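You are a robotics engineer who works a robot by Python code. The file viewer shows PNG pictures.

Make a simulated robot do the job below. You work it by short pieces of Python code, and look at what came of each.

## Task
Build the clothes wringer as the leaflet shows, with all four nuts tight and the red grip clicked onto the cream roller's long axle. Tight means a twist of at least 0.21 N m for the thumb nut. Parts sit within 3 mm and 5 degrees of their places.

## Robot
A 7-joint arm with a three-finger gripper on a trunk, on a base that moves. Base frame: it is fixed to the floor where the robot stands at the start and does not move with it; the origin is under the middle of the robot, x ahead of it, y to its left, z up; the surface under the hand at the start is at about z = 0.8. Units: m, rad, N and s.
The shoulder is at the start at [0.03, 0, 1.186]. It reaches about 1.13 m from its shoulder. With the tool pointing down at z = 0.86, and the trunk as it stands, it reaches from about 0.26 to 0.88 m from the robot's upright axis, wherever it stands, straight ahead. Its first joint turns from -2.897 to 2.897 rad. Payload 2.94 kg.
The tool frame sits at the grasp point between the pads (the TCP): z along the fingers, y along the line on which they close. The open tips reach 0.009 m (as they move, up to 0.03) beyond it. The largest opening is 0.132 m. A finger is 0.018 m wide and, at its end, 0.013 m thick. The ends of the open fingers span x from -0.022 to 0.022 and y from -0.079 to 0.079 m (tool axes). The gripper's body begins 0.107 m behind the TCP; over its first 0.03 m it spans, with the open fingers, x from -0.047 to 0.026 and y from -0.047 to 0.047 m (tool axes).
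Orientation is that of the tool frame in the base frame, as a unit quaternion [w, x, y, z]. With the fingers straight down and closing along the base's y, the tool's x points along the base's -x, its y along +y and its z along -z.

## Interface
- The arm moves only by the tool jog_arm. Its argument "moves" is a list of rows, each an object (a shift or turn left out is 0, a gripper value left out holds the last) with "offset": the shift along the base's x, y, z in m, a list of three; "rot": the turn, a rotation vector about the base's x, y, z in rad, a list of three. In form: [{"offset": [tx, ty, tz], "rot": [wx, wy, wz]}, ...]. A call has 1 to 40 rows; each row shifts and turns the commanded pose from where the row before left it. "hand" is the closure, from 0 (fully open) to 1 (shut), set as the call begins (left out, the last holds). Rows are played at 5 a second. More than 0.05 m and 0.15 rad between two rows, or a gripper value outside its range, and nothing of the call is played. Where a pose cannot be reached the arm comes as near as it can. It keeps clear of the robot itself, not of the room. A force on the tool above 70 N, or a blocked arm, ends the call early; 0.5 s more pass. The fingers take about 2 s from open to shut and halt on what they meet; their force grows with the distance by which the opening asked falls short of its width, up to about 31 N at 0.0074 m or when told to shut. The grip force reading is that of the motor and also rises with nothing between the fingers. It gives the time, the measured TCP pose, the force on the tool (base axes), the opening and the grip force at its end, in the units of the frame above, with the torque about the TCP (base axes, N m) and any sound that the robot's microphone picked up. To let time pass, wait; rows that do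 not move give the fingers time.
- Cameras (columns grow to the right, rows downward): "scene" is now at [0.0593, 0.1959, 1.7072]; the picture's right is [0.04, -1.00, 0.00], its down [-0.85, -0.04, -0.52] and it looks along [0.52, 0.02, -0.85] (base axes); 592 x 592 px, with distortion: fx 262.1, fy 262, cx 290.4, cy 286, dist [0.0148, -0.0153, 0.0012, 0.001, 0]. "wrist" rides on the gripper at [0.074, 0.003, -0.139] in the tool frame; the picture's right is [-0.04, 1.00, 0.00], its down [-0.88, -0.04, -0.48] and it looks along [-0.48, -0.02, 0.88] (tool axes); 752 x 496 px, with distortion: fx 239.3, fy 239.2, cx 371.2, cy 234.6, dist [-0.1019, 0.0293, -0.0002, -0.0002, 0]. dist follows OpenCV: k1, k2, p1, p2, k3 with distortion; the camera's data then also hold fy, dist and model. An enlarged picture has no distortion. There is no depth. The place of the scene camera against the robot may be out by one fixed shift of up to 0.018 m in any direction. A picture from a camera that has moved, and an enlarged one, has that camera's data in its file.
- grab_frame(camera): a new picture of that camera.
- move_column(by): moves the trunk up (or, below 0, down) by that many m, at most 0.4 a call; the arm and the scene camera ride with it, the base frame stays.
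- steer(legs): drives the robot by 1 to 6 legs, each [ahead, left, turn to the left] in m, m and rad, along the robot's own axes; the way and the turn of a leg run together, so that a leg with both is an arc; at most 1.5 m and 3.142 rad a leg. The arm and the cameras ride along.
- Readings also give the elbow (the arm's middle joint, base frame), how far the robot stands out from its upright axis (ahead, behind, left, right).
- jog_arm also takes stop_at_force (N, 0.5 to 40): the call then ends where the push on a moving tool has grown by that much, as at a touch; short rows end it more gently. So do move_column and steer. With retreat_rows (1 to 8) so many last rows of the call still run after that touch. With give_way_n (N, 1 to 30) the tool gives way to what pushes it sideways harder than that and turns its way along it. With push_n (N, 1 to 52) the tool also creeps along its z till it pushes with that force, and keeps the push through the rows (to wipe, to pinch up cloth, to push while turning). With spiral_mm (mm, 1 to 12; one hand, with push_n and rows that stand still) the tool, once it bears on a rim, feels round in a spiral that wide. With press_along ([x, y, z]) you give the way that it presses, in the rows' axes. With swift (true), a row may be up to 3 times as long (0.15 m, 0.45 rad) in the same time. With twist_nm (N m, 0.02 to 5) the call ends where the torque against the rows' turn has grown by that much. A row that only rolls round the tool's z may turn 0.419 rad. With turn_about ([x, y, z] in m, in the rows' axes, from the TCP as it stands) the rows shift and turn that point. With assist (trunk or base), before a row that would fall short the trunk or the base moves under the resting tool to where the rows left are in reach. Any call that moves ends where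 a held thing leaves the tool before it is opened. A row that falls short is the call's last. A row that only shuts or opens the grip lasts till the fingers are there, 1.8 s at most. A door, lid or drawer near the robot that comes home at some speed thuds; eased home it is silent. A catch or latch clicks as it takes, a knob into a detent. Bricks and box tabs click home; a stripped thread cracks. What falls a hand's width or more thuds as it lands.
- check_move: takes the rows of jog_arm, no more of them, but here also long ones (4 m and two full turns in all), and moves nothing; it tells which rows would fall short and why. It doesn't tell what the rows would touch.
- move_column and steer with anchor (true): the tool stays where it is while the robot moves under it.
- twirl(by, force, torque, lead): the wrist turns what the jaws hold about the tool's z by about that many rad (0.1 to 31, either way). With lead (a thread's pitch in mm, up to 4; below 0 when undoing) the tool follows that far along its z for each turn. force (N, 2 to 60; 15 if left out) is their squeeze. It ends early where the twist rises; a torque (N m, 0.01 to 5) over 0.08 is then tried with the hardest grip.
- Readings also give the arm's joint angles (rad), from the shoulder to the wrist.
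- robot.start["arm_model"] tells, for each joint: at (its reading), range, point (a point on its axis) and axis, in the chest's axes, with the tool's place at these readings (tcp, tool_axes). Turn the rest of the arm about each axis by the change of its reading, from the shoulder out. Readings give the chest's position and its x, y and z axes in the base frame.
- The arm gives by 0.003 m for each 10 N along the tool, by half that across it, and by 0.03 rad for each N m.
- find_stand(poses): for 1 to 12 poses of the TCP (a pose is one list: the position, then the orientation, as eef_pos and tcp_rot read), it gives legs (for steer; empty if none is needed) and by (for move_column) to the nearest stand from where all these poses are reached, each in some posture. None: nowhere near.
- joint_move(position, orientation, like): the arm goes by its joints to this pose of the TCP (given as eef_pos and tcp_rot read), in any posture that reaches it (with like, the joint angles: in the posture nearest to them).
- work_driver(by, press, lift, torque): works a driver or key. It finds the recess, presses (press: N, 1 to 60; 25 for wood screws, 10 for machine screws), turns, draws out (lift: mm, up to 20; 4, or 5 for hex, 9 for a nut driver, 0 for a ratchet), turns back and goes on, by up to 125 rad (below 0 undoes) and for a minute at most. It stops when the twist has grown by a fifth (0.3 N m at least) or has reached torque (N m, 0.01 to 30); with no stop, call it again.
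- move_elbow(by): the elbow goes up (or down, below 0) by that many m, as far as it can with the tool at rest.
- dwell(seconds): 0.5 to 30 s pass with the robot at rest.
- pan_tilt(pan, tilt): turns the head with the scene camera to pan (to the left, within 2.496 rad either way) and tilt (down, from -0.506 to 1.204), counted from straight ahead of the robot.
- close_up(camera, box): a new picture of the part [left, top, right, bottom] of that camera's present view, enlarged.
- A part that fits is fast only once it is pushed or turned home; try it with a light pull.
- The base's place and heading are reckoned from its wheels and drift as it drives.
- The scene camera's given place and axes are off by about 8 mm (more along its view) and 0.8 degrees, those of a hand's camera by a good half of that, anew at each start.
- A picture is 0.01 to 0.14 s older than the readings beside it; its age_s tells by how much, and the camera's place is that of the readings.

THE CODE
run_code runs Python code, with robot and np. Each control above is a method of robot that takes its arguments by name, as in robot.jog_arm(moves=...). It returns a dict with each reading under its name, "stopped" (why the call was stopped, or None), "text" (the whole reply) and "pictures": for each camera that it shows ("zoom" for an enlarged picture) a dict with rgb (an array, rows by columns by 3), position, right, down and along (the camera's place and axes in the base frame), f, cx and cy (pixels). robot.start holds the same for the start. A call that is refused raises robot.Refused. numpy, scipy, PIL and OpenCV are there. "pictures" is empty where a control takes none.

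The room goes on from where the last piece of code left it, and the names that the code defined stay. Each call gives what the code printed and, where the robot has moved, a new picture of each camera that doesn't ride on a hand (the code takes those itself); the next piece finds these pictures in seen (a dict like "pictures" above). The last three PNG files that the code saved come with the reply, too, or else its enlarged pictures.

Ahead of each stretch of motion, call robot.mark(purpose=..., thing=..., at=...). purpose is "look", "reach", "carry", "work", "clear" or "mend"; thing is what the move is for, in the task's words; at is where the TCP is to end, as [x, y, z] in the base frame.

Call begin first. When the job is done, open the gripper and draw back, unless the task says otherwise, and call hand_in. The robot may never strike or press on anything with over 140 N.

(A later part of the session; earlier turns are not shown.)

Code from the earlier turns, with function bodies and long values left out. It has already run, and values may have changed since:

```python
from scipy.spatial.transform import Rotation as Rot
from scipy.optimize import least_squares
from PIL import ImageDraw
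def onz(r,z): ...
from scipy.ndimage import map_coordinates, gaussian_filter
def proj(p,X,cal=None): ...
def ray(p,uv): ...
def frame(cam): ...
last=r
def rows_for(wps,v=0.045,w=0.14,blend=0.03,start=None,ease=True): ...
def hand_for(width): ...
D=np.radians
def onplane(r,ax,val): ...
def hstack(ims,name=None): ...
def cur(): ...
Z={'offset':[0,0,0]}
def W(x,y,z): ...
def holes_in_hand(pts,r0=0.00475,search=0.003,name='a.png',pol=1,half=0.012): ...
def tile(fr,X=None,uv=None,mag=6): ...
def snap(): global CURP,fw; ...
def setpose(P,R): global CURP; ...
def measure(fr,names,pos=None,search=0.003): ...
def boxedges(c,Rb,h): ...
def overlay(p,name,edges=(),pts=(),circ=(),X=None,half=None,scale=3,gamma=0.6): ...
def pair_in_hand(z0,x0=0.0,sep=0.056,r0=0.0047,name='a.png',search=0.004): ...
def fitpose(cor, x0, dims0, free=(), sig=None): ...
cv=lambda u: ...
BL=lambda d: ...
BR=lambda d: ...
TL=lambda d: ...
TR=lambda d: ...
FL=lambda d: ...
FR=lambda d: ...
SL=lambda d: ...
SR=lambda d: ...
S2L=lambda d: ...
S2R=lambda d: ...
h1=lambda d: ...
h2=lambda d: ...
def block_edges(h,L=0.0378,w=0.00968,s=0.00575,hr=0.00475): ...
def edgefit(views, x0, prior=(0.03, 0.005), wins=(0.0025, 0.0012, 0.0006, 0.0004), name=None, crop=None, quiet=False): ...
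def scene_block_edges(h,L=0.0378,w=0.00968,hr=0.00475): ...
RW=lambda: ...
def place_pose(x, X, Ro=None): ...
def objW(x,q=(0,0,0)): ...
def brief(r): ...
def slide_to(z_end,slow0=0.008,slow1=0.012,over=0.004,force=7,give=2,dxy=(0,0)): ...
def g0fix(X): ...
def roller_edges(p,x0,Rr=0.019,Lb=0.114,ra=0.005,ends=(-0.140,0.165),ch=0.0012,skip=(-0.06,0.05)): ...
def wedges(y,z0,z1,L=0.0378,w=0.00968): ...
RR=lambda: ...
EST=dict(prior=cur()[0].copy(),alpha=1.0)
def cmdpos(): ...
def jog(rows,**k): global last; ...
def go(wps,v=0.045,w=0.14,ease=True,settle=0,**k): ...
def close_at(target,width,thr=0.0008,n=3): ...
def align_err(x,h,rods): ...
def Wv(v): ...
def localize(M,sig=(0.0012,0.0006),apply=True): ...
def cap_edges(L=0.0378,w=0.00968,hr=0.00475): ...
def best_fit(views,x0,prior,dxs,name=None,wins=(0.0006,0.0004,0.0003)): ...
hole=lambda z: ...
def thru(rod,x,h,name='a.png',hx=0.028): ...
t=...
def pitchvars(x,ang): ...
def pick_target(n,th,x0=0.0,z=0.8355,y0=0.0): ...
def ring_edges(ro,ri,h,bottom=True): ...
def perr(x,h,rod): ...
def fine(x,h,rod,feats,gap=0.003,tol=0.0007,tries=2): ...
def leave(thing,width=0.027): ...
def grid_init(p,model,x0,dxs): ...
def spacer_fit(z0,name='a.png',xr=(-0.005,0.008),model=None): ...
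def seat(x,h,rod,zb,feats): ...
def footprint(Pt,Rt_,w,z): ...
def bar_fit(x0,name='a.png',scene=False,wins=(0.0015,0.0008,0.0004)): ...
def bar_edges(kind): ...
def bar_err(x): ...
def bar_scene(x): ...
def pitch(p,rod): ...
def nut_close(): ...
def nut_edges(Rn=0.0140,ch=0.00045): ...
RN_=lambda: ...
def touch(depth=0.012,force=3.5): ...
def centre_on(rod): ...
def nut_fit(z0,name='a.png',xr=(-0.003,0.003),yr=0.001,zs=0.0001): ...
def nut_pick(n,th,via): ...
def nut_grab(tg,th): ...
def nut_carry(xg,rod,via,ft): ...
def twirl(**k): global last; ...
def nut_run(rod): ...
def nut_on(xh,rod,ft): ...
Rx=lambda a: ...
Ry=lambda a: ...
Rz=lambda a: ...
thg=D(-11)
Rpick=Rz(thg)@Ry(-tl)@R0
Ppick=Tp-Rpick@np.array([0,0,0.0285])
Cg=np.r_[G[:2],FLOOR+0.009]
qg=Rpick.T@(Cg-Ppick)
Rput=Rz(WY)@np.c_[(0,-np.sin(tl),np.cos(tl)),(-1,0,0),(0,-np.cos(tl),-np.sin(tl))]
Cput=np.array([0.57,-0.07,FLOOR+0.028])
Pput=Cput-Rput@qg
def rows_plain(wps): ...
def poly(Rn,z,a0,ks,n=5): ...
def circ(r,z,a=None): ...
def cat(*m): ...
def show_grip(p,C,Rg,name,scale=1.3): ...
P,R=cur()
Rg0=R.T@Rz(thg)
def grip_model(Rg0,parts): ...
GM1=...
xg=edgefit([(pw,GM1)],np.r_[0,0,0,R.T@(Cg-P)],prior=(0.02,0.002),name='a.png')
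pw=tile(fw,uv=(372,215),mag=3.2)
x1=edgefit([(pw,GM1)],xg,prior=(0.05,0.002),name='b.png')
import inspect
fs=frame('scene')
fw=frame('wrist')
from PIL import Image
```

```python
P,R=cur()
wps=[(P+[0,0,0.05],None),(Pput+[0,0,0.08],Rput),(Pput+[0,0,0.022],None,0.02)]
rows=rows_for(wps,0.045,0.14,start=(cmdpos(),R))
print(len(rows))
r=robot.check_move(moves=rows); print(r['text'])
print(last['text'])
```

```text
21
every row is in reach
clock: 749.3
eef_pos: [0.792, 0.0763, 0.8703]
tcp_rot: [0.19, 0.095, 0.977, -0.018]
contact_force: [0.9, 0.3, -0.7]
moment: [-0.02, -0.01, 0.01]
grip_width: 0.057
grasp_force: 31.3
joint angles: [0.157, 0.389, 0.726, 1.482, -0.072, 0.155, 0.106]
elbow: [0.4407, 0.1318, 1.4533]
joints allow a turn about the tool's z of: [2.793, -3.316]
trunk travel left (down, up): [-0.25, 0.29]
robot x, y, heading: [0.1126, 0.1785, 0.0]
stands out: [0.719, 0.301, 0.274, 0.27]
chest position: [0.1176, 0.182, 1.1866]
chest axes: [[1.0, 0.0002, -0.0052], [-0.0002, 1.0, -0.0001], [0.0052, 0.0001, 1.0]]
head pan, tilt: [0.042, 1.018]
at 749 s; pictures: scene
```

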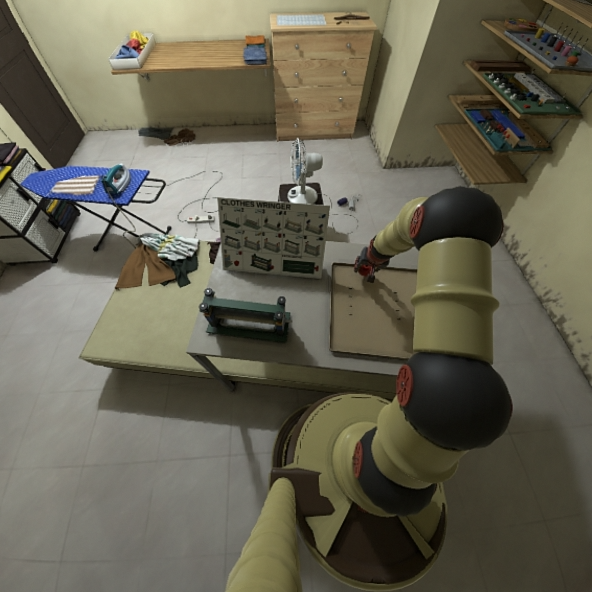

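```python
robot.mark(purpose='carry',thing='red grip',at=[float(v) for v in Pput])
r=jog(rows+[Z])
print(r['text'])
fw=frame('wrist')
x2=edgefit([(tile(fw,uv=(372,215),mag=3.2),GM1)],x1,prior=(0.05,0.002),name='fit.png')
Image.fromarray(fw['rgb']).save('w.png')
```

```text
t=754.0 P [ 0.5718 -0.0416  0.8578] W [ 0.0604 -0.5669] rpy [ 0.03 67.72 84.86] F [-1.0, 0.4, -0.5] M [0.03, 0.02, 0.02] w 0.057 g 30.9 stop:  []
   err mm [-0.8  1.3 -1.7]
clock: 754.0
eef_pos: [0.5711, -0.0416, 0.8576]
tcp_rot: [-0.412, -0.56, 0.613, -0.376]
contact_force: [-1.0, 0.4, -0.5]
moment: [0.03, 0.02, 0.02]
grip_width: 0.057
grasp_force: 30.9
joint angles: [-0.052, 0.583, 0.834, 1.585, -1.375, 1.203, -0.143]
elbow: [0.4913, 0.201, 1.3654]
joints allow a turn about the tool's z of: [3.316, -2.967]
trunk travel left (down, up): [-0.25, 0.29]
robot x, y, heading: [0.1126, 0.1785, 0.0]
stands out: [0.534, 0.301, 0.275, 0.27]
chest position: [0.1174, 0.1829, 1.1848]
chest axes: [[1.0, 0.0002, -0.0048], [-0.0002, 1.0, -0.0008], [0.0048, 0.0008, 1.0]]
head pan, tilt: [0.042, 1.018]
in hand: rot deg [0.55 0.75 0.38] t mm [ 3.91 -0.92 29.92] n [90] median res mm 0.042
at 754 s; pictures: scene, fit.png, w.png
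```

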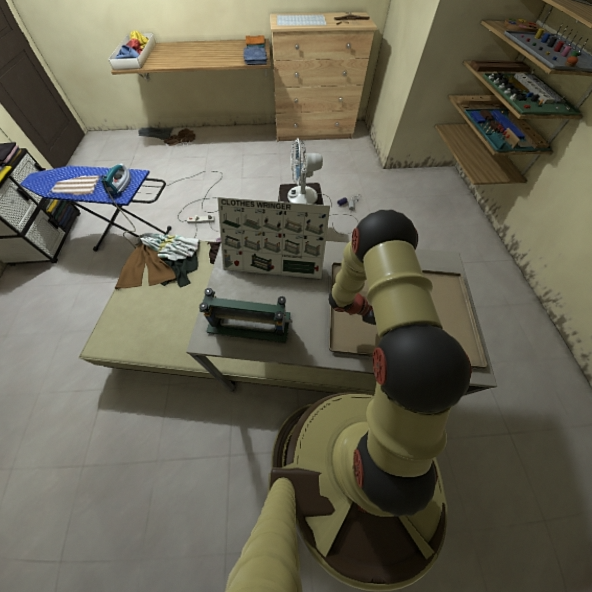

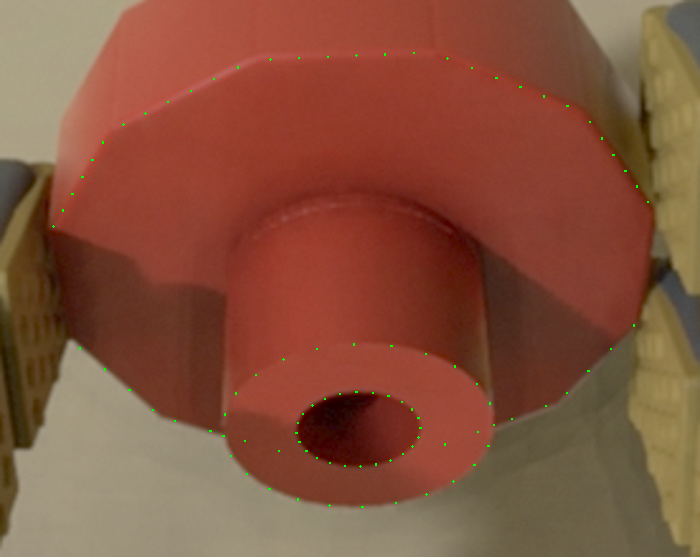

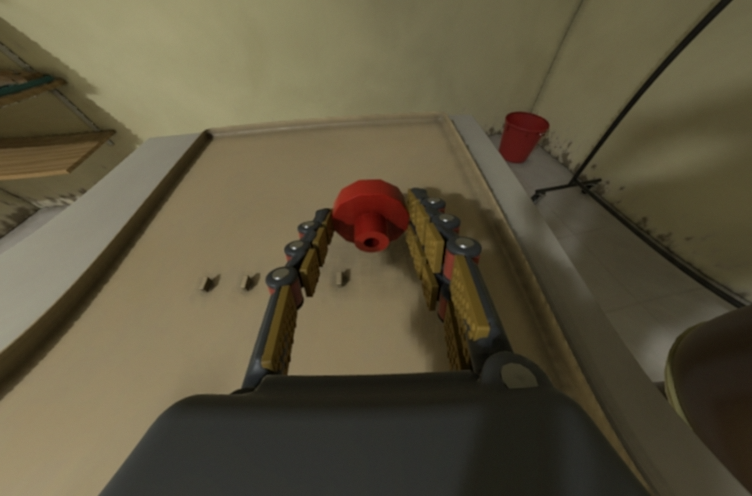

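```python
P,R=cur(); Cg=P+R@x2[3:6]; print(Cg, R@Rot.from_rotvec(x2[:3]).apply(Rg0[:,2]))
drop=Cg[2]-0.8293; print(drop)
robot.mark(purpose='carry',thing='red grip',at=[float(v) for v in P-[0,0,drop]])
rows=[{'offset':[0,0,-0.004]}]*3+[{'offset':[0,0,-0.002]}]*int(np.ceil((drop-0.012+0.004)/0.002))
r=jog(rows,stop_at_force=3.0)
fw=frame('wrist')
x3=edgefit([(tile(fw,uv=(372,215),mag=3.2),GM1)],x2,prior=(0.05,0.002),name='fit.png')
P,R=cur(); Cg=P+R@x3[3:6]; print(Cg, R@Rot.from_rotvec(x3[:3]).apply(Rg0[:,2]))
Image.fromarray(fw['rgb']).save('w.png')
```

```text
[ 0.57   -0.0708  0.8501] [ 0.0822  0.9966 -0.0085]
0.0207739293151582
t=756.1 P [ 0.5712 -0.0421  0.8405] W [ 0.0599 -0.5674] rpy [ 0.04 67.75 84.9 ] F [0.3, 0.0, 2.9] M [0.0, 0.01, -0.01] w 0.057 g 31.5 stop: stopped in row 8: the force on the tool changed by as much as was asked; the commanded pose now lies on the ro []
in hand: rot deg [0.58 0.88 0.49] t mm [ 4.21 -0.6  29.08] n [90] median res mm 0.056
[ 0.5693 -0.0705  0.8333] [ 0.0817  0.9966 -0.0115]
at 756 s; pictures: scene, fit.png, w.png
```

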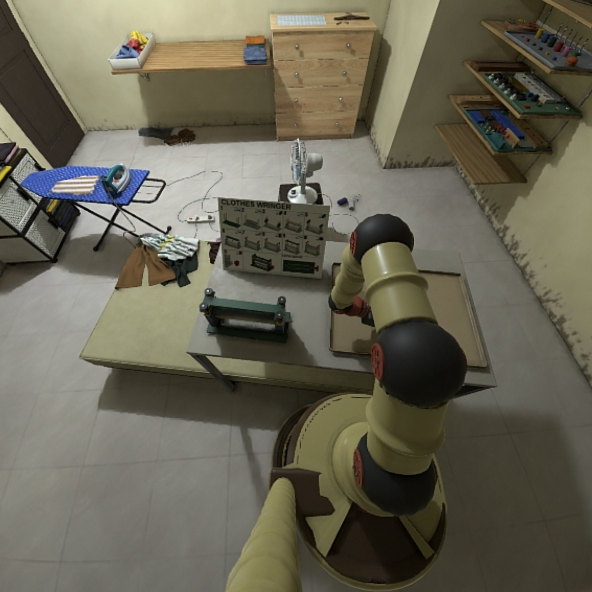

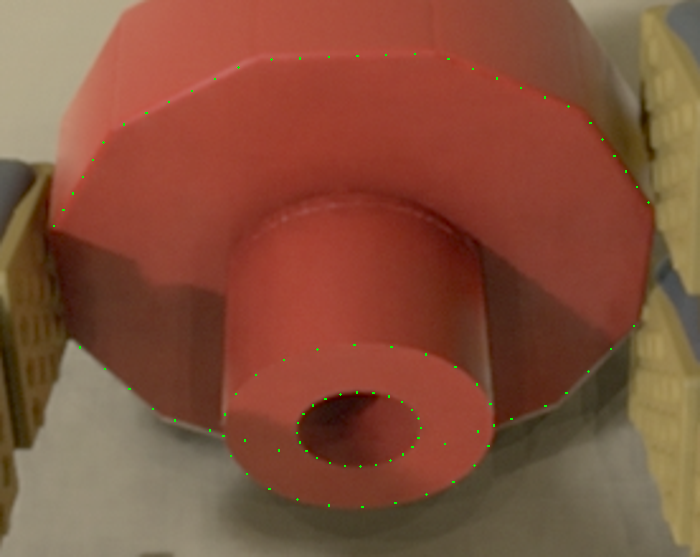

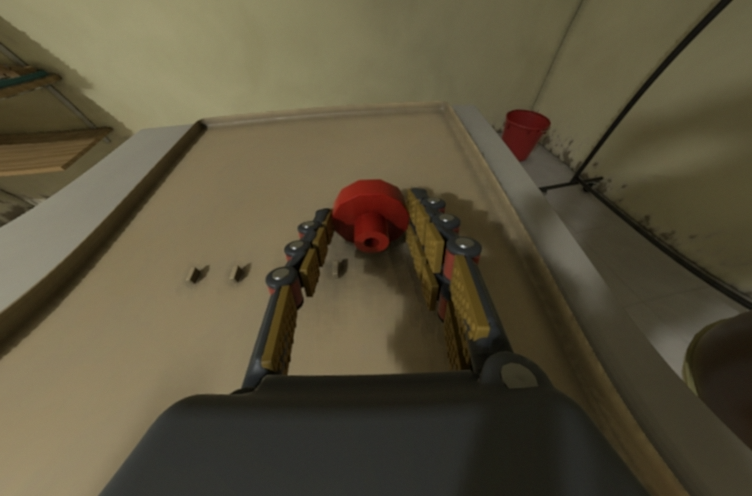

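```python
r=robot.dwell(seconds=1.5); print(r['contact_force'],r['moment'],r['eef_pos'])
fw=frame('wrist'); 
print('chock',onz(fw,(340,270),0.803),onz(fw,(238,276),0.803),onz(fw,(196,278),0.803))
t=tile(fw,uv=(372,235),mag=4.0)
im=Image.fromarray(np.clip(255*(np.asarray(t['rgb'],float)/255)**0.6,0,255).astype(np.uint8)); im=im.resize((im.width*3//2,im.height*3//2),Image.BICUBIC); im.save('a.png')
fs=frame('scene'); ts=tile(fs,X=Cg,mag=6)
im=Image.fromarray(np.clip(255*(np.asarray(ts['rgb'],float)/255)**0.6,0,255).astype(np.uint8)); im.save('b.png')
```

```text
[-0.4, -0.5, 1.4] [-0.04, 0.0, 0.01] [0.5707, -0.0428, 0.8397]
Traceback (most recent call last):
  File "code131", line 4, in <module>
    print('chock',onz(fw,(340,270),0.803),onz(fw,(238,276),0.803),onz(fw,(196,278),0.803))
                  ~~~^^^^^^^^^^^^^^^^^^^^
TypeError: onz() takes 2 positional arguments but 3 were given
at 758 s; pictures: scene
```

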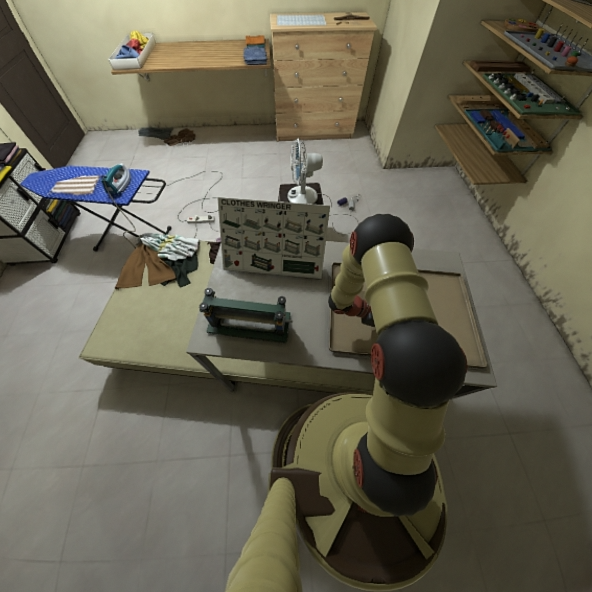

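```python
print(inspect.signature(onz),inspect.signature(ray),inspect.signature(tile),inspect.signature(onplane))
print('chock',[np.round(onz(ray(fw,uv),0.803),4) for uv in [(340,270),(238,276),(196,278)]] if False else '')
t=tile(fw,uv=(372,235),mag=4.0)
im=Image.fromarray(np.clip(255*(np.asarray(t['rgb'],float)/255)**0.6,0,255).astype(np.uint8)); im=im.resize((im.width*3//2,im.height*3//2),Image.BICUBIC); im.save('a.png')
fs=frame('scene'); ts=tile(fs,X=Cg,mag=6)
im=Image.fromarray(np.clip(255*(np.asarray(ts['rgb'],float)/255)**0.6,0,255).astype(np.uint8)); im.save('b.png')
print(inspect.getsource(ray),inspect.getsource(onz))
```

```text
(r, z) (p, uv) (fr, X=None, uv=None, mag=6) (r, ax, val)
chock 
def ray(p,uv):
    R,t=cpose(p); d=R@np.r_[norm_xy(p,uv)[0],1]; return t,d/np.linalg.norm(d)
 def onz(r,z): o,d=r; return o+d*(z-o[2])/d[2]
at 758 s; pictures: a.png, b.png
```

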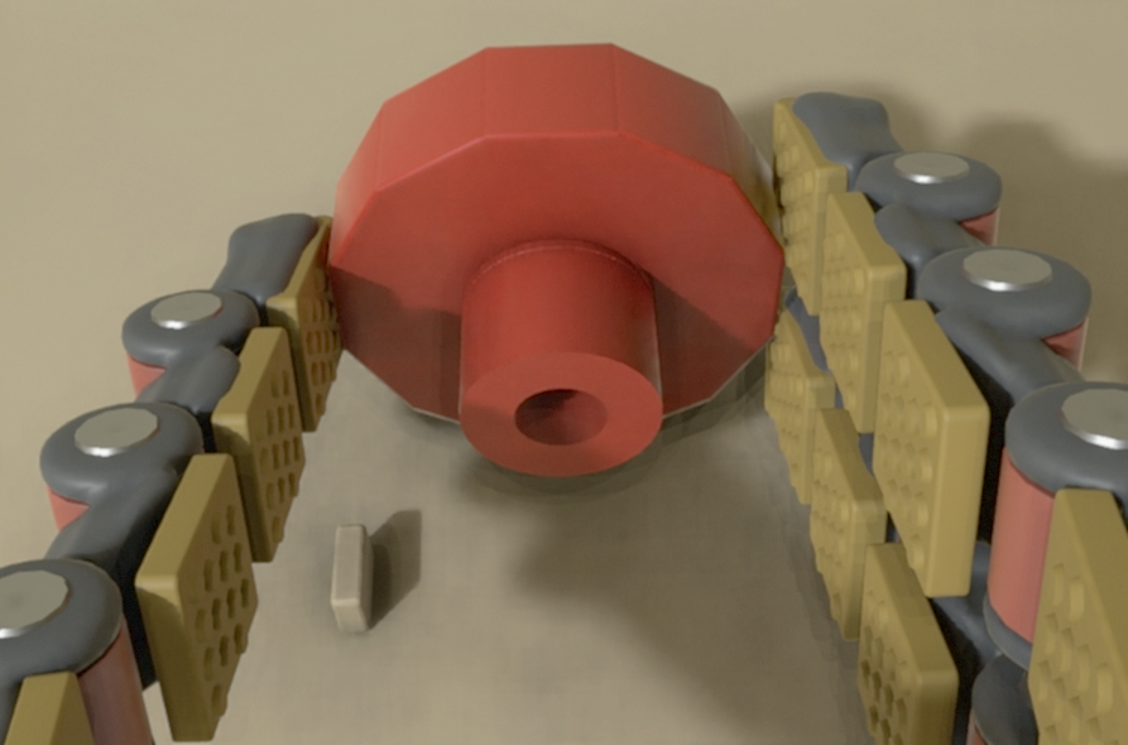

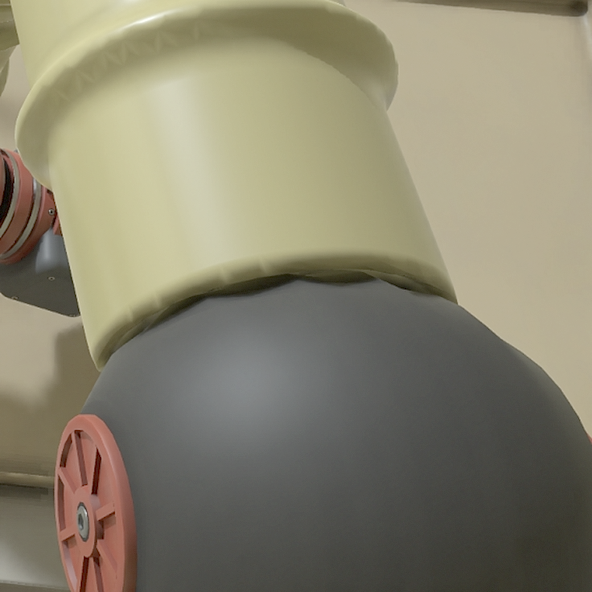

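```python
P,R=cur()
robot.mark(purpose='clear',thing='red grip',at=[float(v) for v in P+[0,0,0.002]])
r=jog([Z,Z,Z,Z,{'offset':[0,0,0.002]}],hand=hand_for(0.076))
fw=frame('wrist')
x4=edgefit([(tile(fw,uv=(372,215),mag=3.2),GM1)],x3,prior=(0.05,0.003),name='fit.png')
P,R=cur(); Cg=P+R@x4[3:6]; print(Cg, R@Rot.from_rotvec(x4[:3]).apply(Rg0[:,2]))
Image.fromarray(fw['rgb']).save('w.png')
```

```text
t=759.7 P [ 0.5727 -0.0417  0.8418] W [ 0.0614 -0.5669] rpy [ 0.3 67.8 85.2] F [0.2, 0.6, 0.1] M [-0.02, -0.01, 0.0] w 0.0763 g 0.2 stop:  []
   err mm [ 1.5  0.4 -0.7]
in hand: rot deg [ 1.4  -0.94  1.88] t mm [ 1.98 -0.19 31.7 ] n [67] median res mm 0.129
[ 0.5702 -0.0717  0.8316] [0.0763 0.9969 0.0194]
at 760 s; pictures: scene, fit.png, w.png
```

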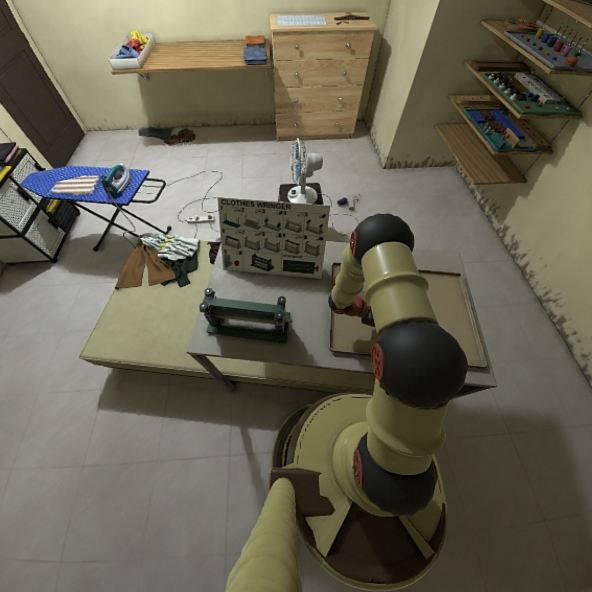

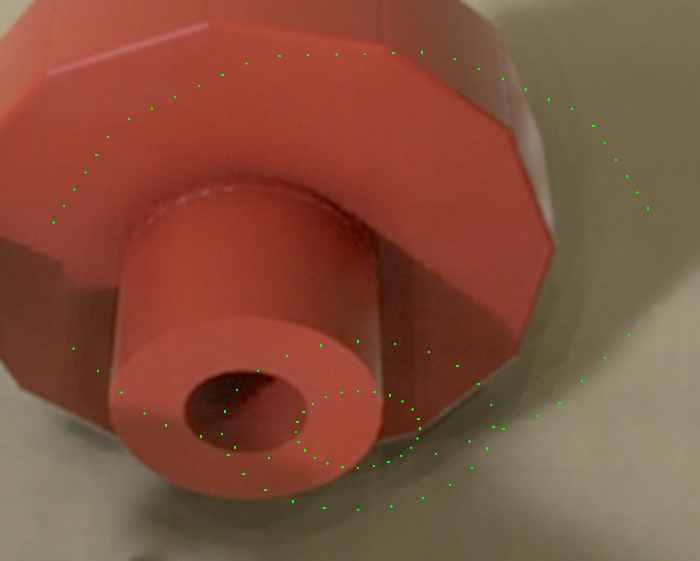

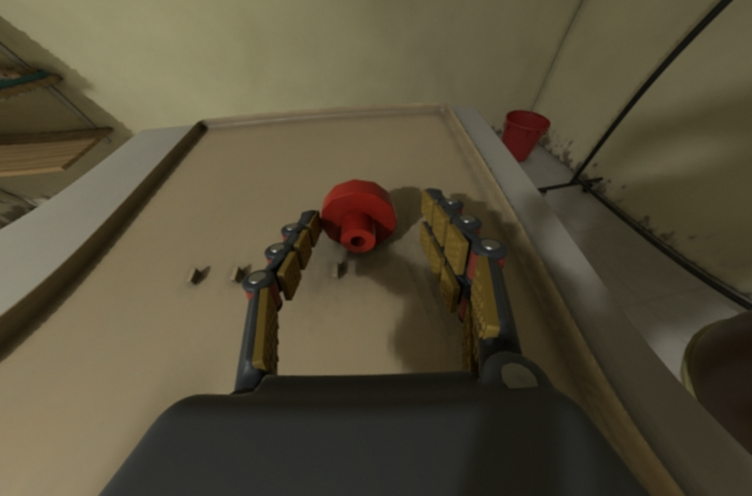

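```python
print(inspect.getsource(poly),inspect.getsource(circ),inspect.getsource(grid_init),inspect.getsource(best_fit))
print(Rg0, GM1[0].shape)
fw2=frame('wrist')
t=tile(fw2,uv=(365,235),mag=4.0)
im=Image.fromarray(np.clip(255*(np.asarray(t['rgb'],float)/255)**0.6,0,255).astype(np.uint8)); im=im.resize((im.width*3//2,im.height*3//2),Image.BICUBIC); im.save('a.png')
print(np.abs(fw2['rgb'].astype(float)-fw['rgb'])[170:260,310:410].mean())
```

```text
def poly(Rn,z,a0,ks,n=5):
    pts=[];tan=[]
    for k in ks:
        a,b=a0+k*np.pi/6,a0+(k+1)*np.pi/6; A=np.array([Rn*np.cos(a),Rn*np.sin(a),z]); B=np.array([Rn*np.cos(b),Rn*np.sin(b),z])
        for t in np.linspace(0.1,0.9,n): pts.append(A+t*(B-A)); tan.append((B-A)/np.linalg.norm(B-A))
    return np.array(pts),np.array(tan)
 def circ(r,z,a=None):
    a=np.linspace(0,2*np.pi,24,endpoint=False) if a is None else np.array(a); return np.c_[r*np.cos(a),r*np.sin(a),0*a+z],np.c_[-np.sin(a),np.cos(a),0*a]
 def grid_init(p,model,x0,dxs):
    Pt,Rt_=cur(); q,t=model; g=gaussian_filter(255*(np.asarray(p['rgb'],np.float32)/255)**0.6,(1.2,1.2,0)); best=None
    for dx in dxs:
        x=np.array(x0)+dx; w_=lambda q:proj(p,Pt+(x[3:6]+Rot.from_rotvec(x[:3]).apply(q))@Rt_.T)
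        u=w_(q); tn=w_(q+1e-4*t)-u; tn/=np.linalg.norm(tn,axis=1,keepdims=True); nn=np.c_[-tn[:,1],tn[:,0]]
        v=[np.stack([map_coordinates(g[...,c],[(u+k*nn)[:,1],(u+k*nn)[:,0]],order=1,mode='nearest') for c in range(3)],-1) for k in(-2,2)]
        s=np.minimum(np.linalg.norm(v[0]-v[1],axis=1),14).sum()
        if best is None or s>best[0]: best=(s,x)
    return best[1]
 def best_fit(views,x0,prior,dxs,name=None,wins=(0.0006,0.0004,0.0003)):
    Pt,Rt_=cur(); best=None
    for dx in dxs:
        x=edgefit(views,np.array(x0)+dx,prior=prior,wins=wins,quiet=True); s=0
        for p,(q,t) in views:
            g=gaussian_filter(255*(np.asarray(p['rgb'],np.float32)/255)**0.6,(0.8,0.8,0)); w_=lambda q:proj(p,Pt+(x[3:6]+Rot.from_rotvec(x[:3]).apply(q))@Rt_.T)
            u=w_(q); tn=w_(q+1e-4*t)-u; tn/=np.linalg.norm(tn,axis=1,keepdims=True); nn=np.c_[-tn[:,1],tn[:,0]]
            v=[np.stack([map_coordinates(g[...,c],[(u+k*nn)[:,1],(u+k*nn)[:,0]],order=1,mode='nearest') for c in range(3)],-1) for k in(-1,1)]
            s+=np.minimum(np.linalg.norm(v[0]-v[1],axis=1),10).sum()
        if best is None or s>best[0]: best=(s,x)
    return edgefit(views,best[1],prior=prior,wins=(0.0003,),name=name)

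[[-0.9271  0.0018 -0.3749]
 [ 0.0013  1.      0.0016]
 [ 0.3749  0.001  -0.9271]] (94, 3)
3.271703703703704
at 760 s; pictures: a.png
```

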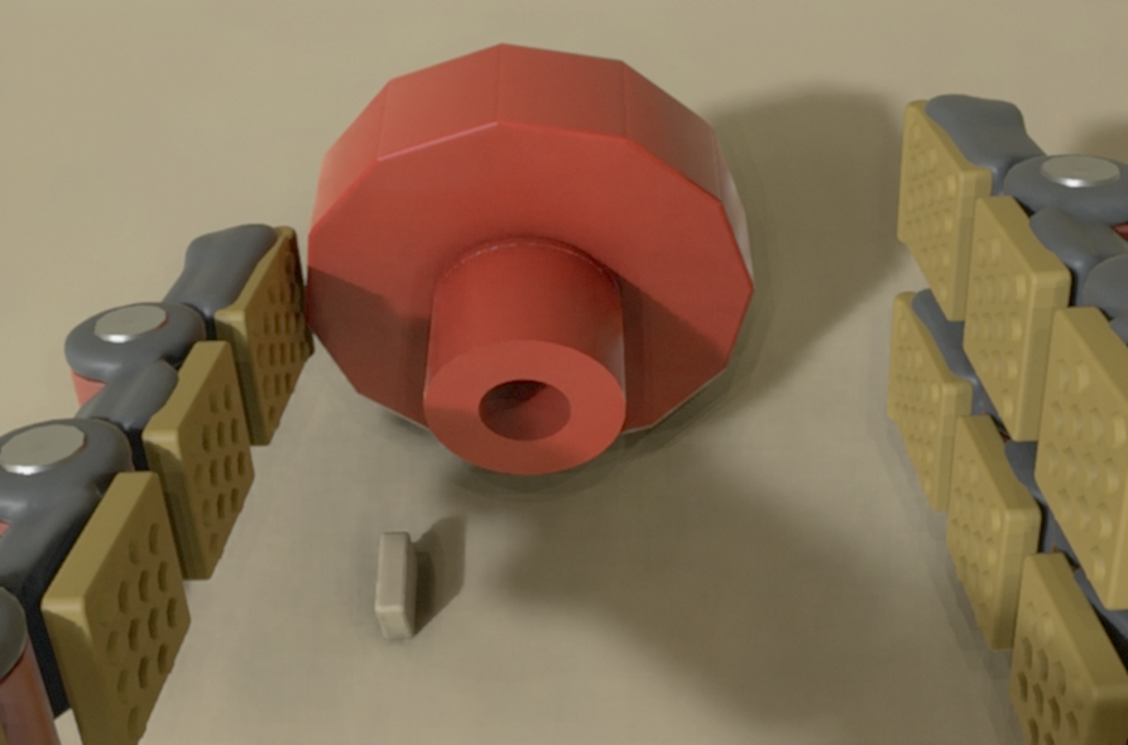

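```python
def gm(a,ks,Rg=None):
    return grip_model(Rg0 if Rg is None else Rg,[poly(0.029,0.009,D(15)+a,ks,5),circ(0.012,0.027),circ(0.0055,0.027)])
t=tile(fw2,uv=(365,225),mag=3.5)
res=[]
x0=x3.copy(); x0[4]=-0.0095; x0[5]=0.0305; x0[3]=0.0035
GMc=grip_model(Rg0,[circ(0.012,0.027),circ(0.0055,0.027)])
xc=grid_init(t,GMc,x0,[np.r_[0,0,0,a,b,0] for a in np.arange(-0.004,0.0041,0.0005) for b in np.arange(-0.003,0.0031,0.0005)])
print(xc)
g=gaussian_filter(255*(np.asarray(t['rgb'],np.float32)/255)**0.6,(1.2,1.2,0))
Pt,Rt_=cur()
def score(model,x):
    q,tt=model; w_=lambda q:proj(t,Pt+(x[3:6]+Rot.from_rotvec(x[:3]).apply(q))@Rt_.T)
    u=w_(q); tn=w_(q+1e-4*tt)-u; tn/=np.linalg.norm(tn,axis=1,keepdims=True); nn=np.c_[-tn[:,1],tn[:,0]]
    v=[np.stack([map_coordinates(g[...,c],[(u+k*nn)[:,1],(u+k*nn)[:,0]],order=1,mode='nearest') for c in range(3)],-1) for k in(-2,2)]
    return np.minimum(np.linalg.norm(v[0]-v[1],axis=1),14).sum()
sc=[(score(gm(D(a),range(12)),xc),a) for a in range(0,30,2)]; print(sc)
a=max(sc)[1]
q,tt=gm(D(a),range(12))
# leave out the part of the rim hidden by the hub
u=proj(t,Pt+(xc[3:6]+Rot.from_rotvec(xc[:3]).apply(q))@Rt_.T)
qq=q@Rg0; keep=~((np.abs(qq[:,2]-0.009)<1e-6)&(qq[:,0]>0.02)&(np.abs(qq[:,1])<0.016))
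GM2=(q[keep],tt[keep])
x4=edgefit([(t,GM2)],xc,prior=(0.05,0.002),wins=(0.0012,0.0006,0.0004),name='fit.png')
P,R=cur(); Cg=P+R@x4[3:6]; print(a,Cg, R@Rot.from_rotvec(x4[:3]).apply(Rg0[:,2]))
```

```text
[ 0.0101  0.0154  0.0086  0.0055 -0.01    0.0305]
[(np.float32(1221.3566), 0), (np.float32(1250.9521), 2), (np.float32(1242.4565), 4), (np.float32(1238.0334), 6), (np.float32(1259.1614), 8), (np.float32(1230.6604), 10), (np.float32(1230.5671), 12), (np.float32(1249.1885), 14), (np.float32(1223.4207), 16), (np.float32(1225.7588), 18), (np.float32(1256.1488), 20), (np.float32(1223.636), 22), (np.float32(1235.3574), 24), (np.float32(1246.2625), 26), (np.float32(1217.5227), 28)]
in hand: rot deg [-2.84 -3.03 -7.87] t mm [ 3.46 -9.71 31.92] n [96] median res mm 0.050
8 [ 0.5796 -0.0733  0.8329] [0.0852 0.9948 0.0564]
at 760 s; pictures: fit.png
```

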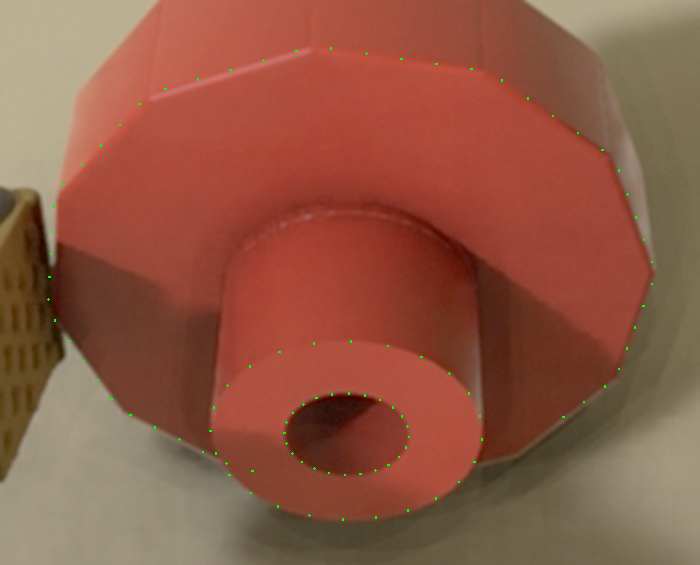

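```python
P,R=cur(); C0=np.array([0.5796,-0.0730,0.8325]); Rv=RR()
rv=Rot.from_matrix(Rv@R.T).as_rotvec(); print(np.degrees(rv))
wps=[]
for f,c in[(0.17,(0.001,-0.003,0.026)),(0.34,(0,0,0.022)),(0.56,(0,0,0.019)),(0.78,(0,0,0.017)),(1,(0,0,0.016))]:
    Ri=Rot.from_rotvec(rv*f).as_matrix()@R; wps.append((C0-Ri@np.array(c),Ri))
rows=rows_for(wps,0.03,0.10,start=(cmdpos(),R)); print(len(rows),robot.check_move(moves=rows)['text'])
robot.mark(purpose='reach',thing='red grip',at=[float(v) for v in wps[-1][0]])
r=jog(rows+[Z])
fw=frame('wrist'); Image.fromarray(fw['rgb']).save('w.png')
t=tile(fw,uv=(372,225),mag=3.5)
im=Image.fromarray(np.clip(255*(np.asarray(t['rgb'],float)/255)**0.6,0,255).astype(np.uint8)); im=im.resize((im.width*3//2,im.height*3//2),Image.BICUBIC); im.save('a.png')
```

```text
[67.5107 -6.2526 -0.2904]
13 every row is in reach
t=763.7 P [ 0.5801 -0.0737  0.8485] W [ 0.0717 -0.5981] rpy [ 0.28 -0.16 84.57] F [-0.5, -0.9, 1.3] M [0.01, -0.06, 0.0] w 0.0763 g 0.1 stop:  []
   err mm [ 0.5 -0.7 -0. ]
at 764 s; pictures: scene, w.png, a.png
```

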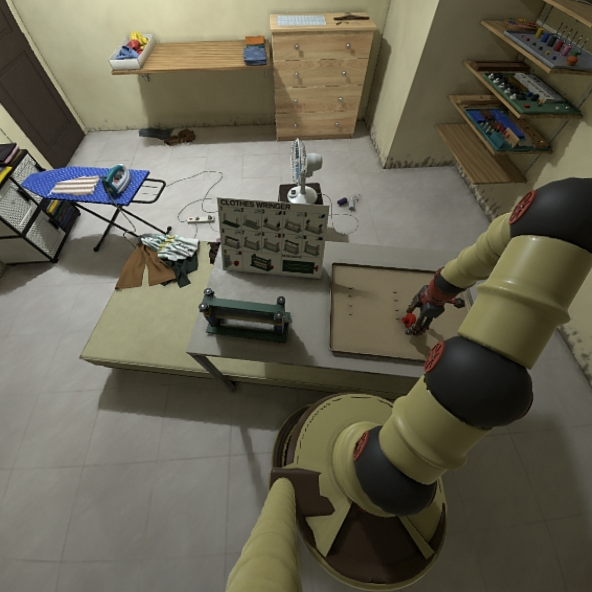

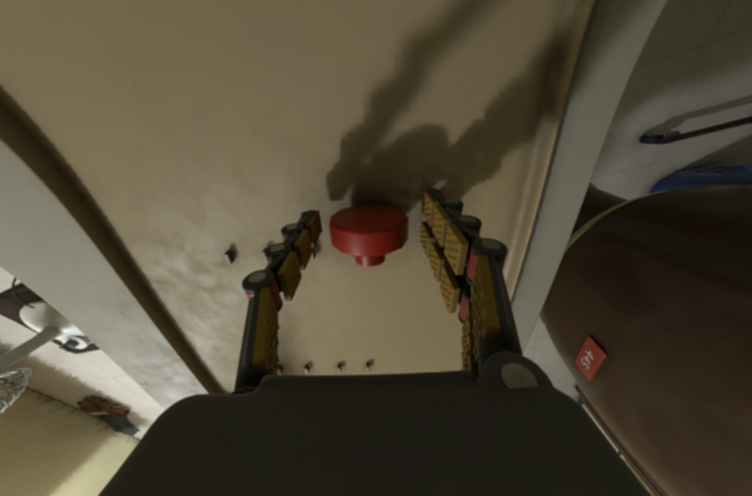

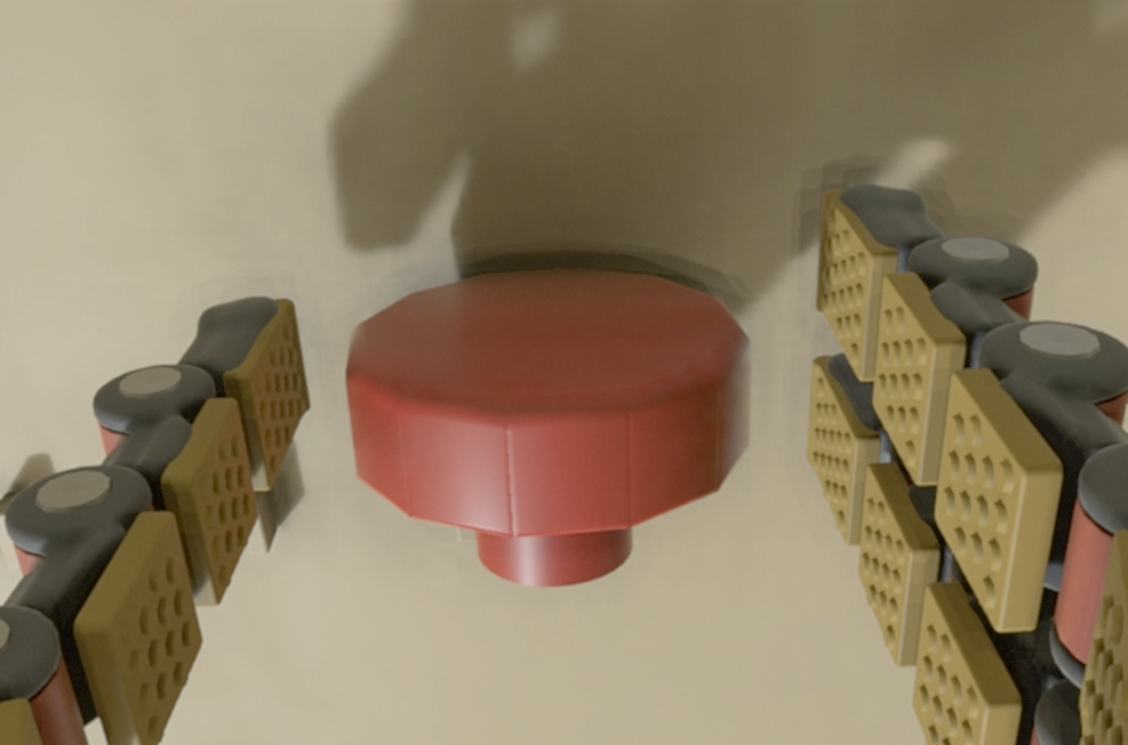

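```python
Rg1=np.array([[0,0,-1],[0,1,0],[1,0,0]],float)
fs=frame('scene'); P,R=cur(); tw=tile(fw,uv=(372,230),mag=4.5); ts=tile(fs,X=C0,mag=6)
a0=D(15+17.5)
def gshow(p,x,name,k=2,a=None,zr=-0.009,gam=0.6,pad=25):
    Pt,Rt_=cur(); a=a0 if a is None else a
    q,_=grip_model(Rg1,[poly(0.029,0.009,a,range(12),5),poly(0.029,zr,a,range(12),5),circ(0.012,0.027),circ(0.0055,0.027)])
    u=proj(p,Pt+(x[3:6]+Rot.from_rotvec(x[:3]).apply(q))@Rt_.T); l,tp=np.floor(u.min(0)-pad).astype(int); r_,b=np.ceil(u.max(0)+pad).astype(int); k=min(600/(b-tp),750/(r_-l))
    im=Image.fromarray(np.clip(255*(np.asarray(p['rgb'],float)/255)**gam,0,255).astype(np.uint8)).crop((l,tp,r_,b)); im=im.resize((int(im.width*k),int(im.height*k)),Image.BICUBIC); d=ImageDraw.Draw(im)
    for c in (u-[l,tp]+0.5)*k-0.5: d.ellipse([c[0]-.8,c[1]-.8,c[0]+.8,c[1]+.8],fill=(0,255,0))
    if name: im.save(name)
    return im
x5=np.r_[0,0,0,R.T@(C0-P)]; print(x5)
hstack([gshow(tw,x5,None),gshow(ts,x5,None)],'a.png')
```

```text
[ 0.      0.      0.     -0.0006  0.0005  0.016 ]
at 764 s; pictures: a.png
```

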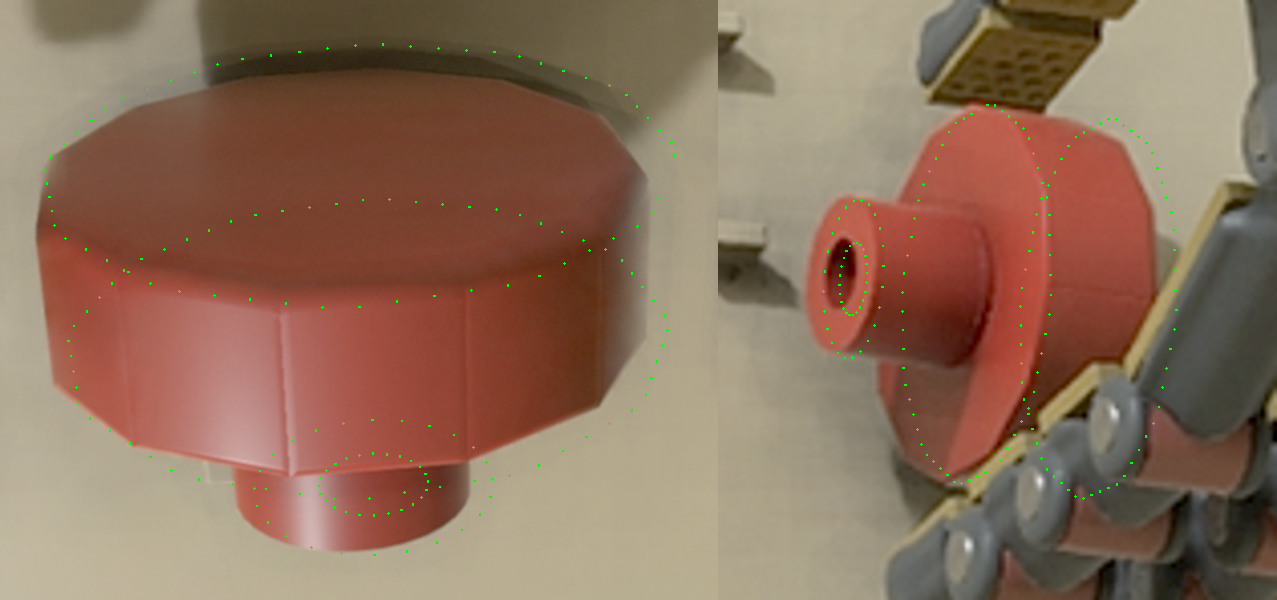

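```python
def sel(m,fn):
    q,t=m; k=fn(q); return q[k],t[k]
ang=lambda q:np.degrees(np.arctan2(q[:,1],q[:,0]))%360
def models(a,zr):
    wr=[sel(poly(0.029,0.009,a,range(12),5),lambda q:np.abs(ang(q)-180)<68),
        sel(poly(0.029,zr,a,range(12),4),lambda q:np.abs(ang(q)-180)>88),
        circ(0.012,0.027,D(np.arange(110,251,10)))]
    # side creases
    e=[];et=[]
    for k in range(12):
        b=a+k*np.pi/6
        if abs(np.degrees(b)%360-180)<28:
            for z in np.linspace(-0.004,0.007,4): e.append([0.029*np.cos(b),0.029*np.sin(b),z]); et.append([0,0,1])
    sc=[circ(0.012,0.027),circ(0.0055,0.027),sel(poly(0.029,0.009,a,range(12),3),lambda q:(ang(q)>130)&(ang(q)<300))]
    return grip_model(Rg1,wr),grip_model(Rg1,sc)
x0=x5+np.r_[0,0,0,-0.001,-0.002,-0.001]
for zr in(-0.009,-0.008,-0.007,-0.006):
    mw,ms=models(a0,zr); print(zr,end=' '); x6=edgefit([(tw,mw),(ts,ms)],x0,prior=(0.03,0.004),wins=(0.0015,0.0008,0.0005))
mw,ms=models(a0,-0.007); x6=edgefit([(tw,mw),(ts,ms)],x0,prior=(0.03,0.004),wins=(0.0015,0.0008,0.0005),name='fit.png')
print(P+R@x6[3:])
```

```text
-0.009 in hand: rot deg [-0.47 -2.75  0.79] t mm [-2.46  0.16 17.18] n [42, 65] median res mm 0.126
-0.008 in hand: rot deg [ 0.61 -2.09  0.56] t mm [-2.05 -0.46 17.81] n [42, 65] median res mm 0.147
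-0.007 in hand: rot deg [-0.75 -2.16  0.13] t mm [-1.56 -1.26 19.03] n [52, 65] median res mm 0.146
-0.006 in hand: rot deg [ 0.25 -1.11 -0.47] t mm [-1.78 -0.99 18.04] n [42, 64] median res mm 0.199
in hand: rot deg [-0.75 -2.16  0.13] t mm [-1.56 -1.26 19.03] n [52, 65] median res mm 0.146
[ 0.5814 -0.0722  0.8294]
at 764 s; pictures: fit.png
```

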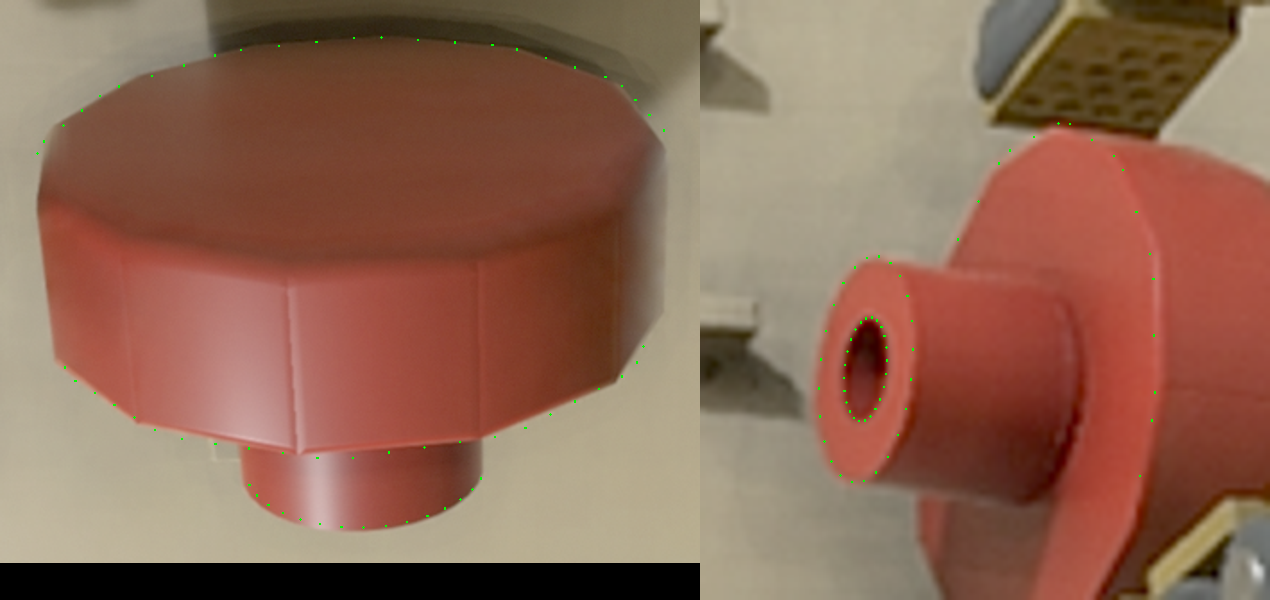

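```python
def pfit(views,modelfn,p0,sig,wins=(0.0012,0.0007,0.0004,0.0003),name=None,shift=None):
    # p: 6 pose numbers in the tool frame + extra shape numbers; modelfn(p[6:]) -> list of (q,t) per view
    Pt,Rt_=cur(); p=np.array(p0,float); p0=p.copy(); sig=np.array(sig)
    G=[gaussian_filter(255*(np.asarray(v['rgb'],np.float32)/255)**0.6,(0.8,0.8,0)) for v in views]
    world=lambda x,q:Pt+(x[3:6]+Rot.from_rotvec(x[:3]).apply(q))@Rt_.T
    for win in wins:
        data=[]
        for v_,g,(q,t) in zip(views,G,modelfn(p[6:])):
            X=world(p,q); u=proj(v_,X); tn=proj(v_,world(p,q+1e-4*t))-u; tn/=np.linalg.norm(tn,axis=1,keepdims=True); nn=np.c_[-tn[:,1],tn[:,0]]
            sc=v_['f']/np.linalg.norm(X-v_['position'],axis=1); s=np.linspace(-1,1,41)[None]*np.maximum(win*sc,2.0)[:,None]; v=0
            for o in(-1.5,0,1.5):
                U=u[:,None]+nn[:,None]*s[...,None]+o*tn[:,None]; v=v+np.stack([map_coordinates(g[...,c],[U[...,1],U[...,0]],order=1,mode='nearest') for c in range(3)],-1)/3
            dv=np.linalg.norm(np.gradient(v,axis=1),axis=-1)/(s[:,1]-s[:,0])[:,None]; dv=gaussian_filter(dv,(0,1.0))*np.exp(-0.5*np.linspace(-1,1,41)**2); k=dv.argmax(1); i=np.arange(len(k))
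            ok=(k>0)&(k<40)&(dv[i,k]>1.0); data.append((ok,(u+nn*s[i,k][:,None]),nn,sc))
        def res(y):
            out=[(((proj(v_,world(y,q))-m)*nn).sum(1)/sc/0.00012)[ok] for v_,(q,t),(ok,m,nn,sc) in zip(views,modelfn(y[6:]),data)]
            return np.concatenate(out+[(y-p0)/sig])
        f=least_squares(res,p,x_scale=1e-3,loss='cauchy',f_scale=max(win/0.0005,1)); p=f.x
    print('rot',np.round(np.degrees(p[:3]),2),'t',np.round(p[3:6]*1e3,2),'shape',np.round(p[6:],5),'n',[int(d[0].sum()) for d in data],'res %.3f'%(np.median(np.abs(f.fun))*0.12))
    if name:
        ims=[]
        for v_,(q,t) in zip(views,modelfn(p[6:])):
            u=proj(v_,world(p,q)); l,tp=np.floor(u.min(0)-25).astype(int); r_,b=np.ceil(u.max(0)+25).astype(int); k=min(600/(b-tp),750/(r_-l))
            im=Image.fromarray(np.clip(255*(np.asarray(v_['rgb'],float)/255)**0.6,0,255).astype(np.uint8)).crop((l,tp,r_,b)); im=im.resize((int(im.width*k),int(im.height*k)),Image.BICUBIC); d=ImageDraw.Draw(im)
            for c in (u-[l,tp]+0.5)*k-0.5: d.ellipse([c[0]-.8,c[1]-.8,c[0]+.8,c[1]+.8],fill=(0,255,0))
            ims.append(im)
        hstack(ims,name)
    return p
def wmodel_factory(a):
    pf=poly(0.029,0.009,a,range(12),5); kf=np.abs(ang(pf[0])-180)<66
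    pr=poly(0.029,0,a,range(12),4); kr=np.abs(ang(pr[0])-180)>72
    kc=[k for k in range(12) if abs(np.degrees(a+k*np.pi/6)%360-180)<27]
    def fn(s):
        a_,zr,Rn,zh=s
        f_=poly(Rn,0.009,a_,range(12),5); r_=poly(Rn,zr,a_,range(12),4)
        return [grip_model(Rg1,[(f_[0][kf],f_[1][kf]),(r_[0][kr],r_[1][kr]),circ(0.012,zh,D(np.arange(105,256,10)))])]
    return fn
for da in(0,3,6):
    a=D(32.5+da)
    p=pfit([tw],wmodel_factory(a),np.r_[0.0,0,0,-0.0015,-0.0013,0.0165,a,-0.007,0.029,0.027],[0.0003,0.003,0.03,0.003,0.003,0.003,0.1,0.002,0.0001,0.0003],name='fit.png')
```

```text
rot [-0.   -0.03  0.18] t [-1.92 -1.55 17.56] shape [ 0.6082 -0.0073  0.0287  0.0264] n [56] res 0.051
rot [-0.   -0.62  0.41] t [-2.31 -1.49 18.14] shape [ 0.6629 -0.0077  0.0287  0.0264] n [54] res 0.045
rot [-0.   -1.21  0.72] t [-3.28 -1.45 19.41] shape [ 0.6806 -0.0084  0.0289  0.0262] n [55] res 0.050
at 764 s; pictures: fit.png
```

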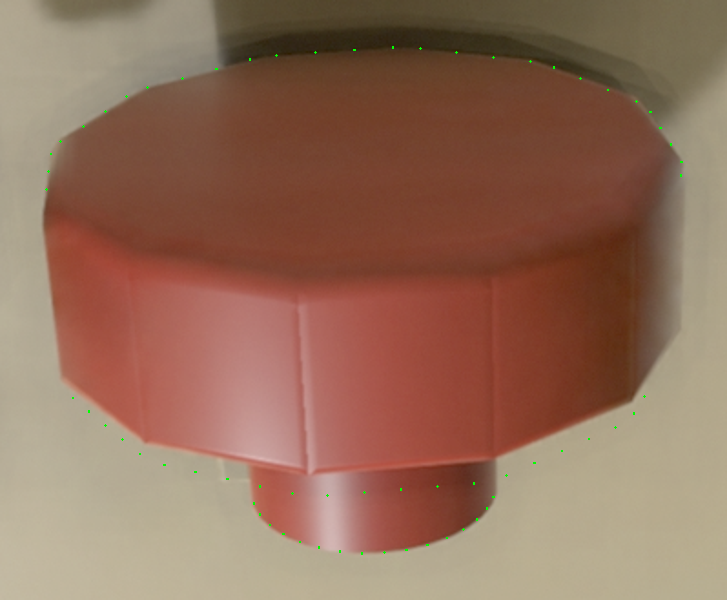

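```python
def jmodel_factory(a,scene=True,arc=(130,300)):
    pf=poly(0.029,0.009,a,range(12),5); kf=np.abs(ang(pf[0])-180)<66
    pr=poly(0.029,0,a,range(12),4); kr=np.abs(ang(pr[0])-180)>72
    ps_=poly(0.029,0.009,a,range(12),3); ks=(ang(ps_[0])>arc[0])&(ang(ps_[0])<arc[1])
    def fn(s):
        a_,zr,Rn,zh,rh=s
        f_=poly(Rn,0.009,a_,range(12),5); r_=poly(Rn,zr,a_,range(12),4); s_=poly(Rn,0.009,a_,range(12),3)
        out=[grip_model(Rg1,[(f_[0][kf],f_[1][kf]),(r_[0][kr],r_[1][kr]),circ(rh,zh,D(np.arange(105,256,10)))])]
        if scene: out.append(grip_model(Rg1,[circ(rh,zh),circ(0.0055,zh),(s_[0][ks],s_[1][ks])]))
        return out
    return fn
a=D(35)
p=pfit([tw,ts],jmodel_factory(a),np.r_[0.0,0,0,-0.0005,-0.0015,0.0170,a,-0.0065,0.029,0.0285,0.012],[0.0003,0.003,0.03,0.003,0.003,0.003,0.1,0.002,0.001,0.002,0.0005],wins=(0.0008,0.0006,0.0004,0.0003),name='fit.png')
print(P+R@p[3:6])
```

```text
rot [-0.   -2.05  0.19] t [-0.99 -1.37 18.77] shape [ 0.6987 -0.0066  0.029   0.0277  0.0122] n [65, 64] res 0.065
[ 0.5814 -0.0728  0.8297]
at 764 s; pictures: fit.png
```

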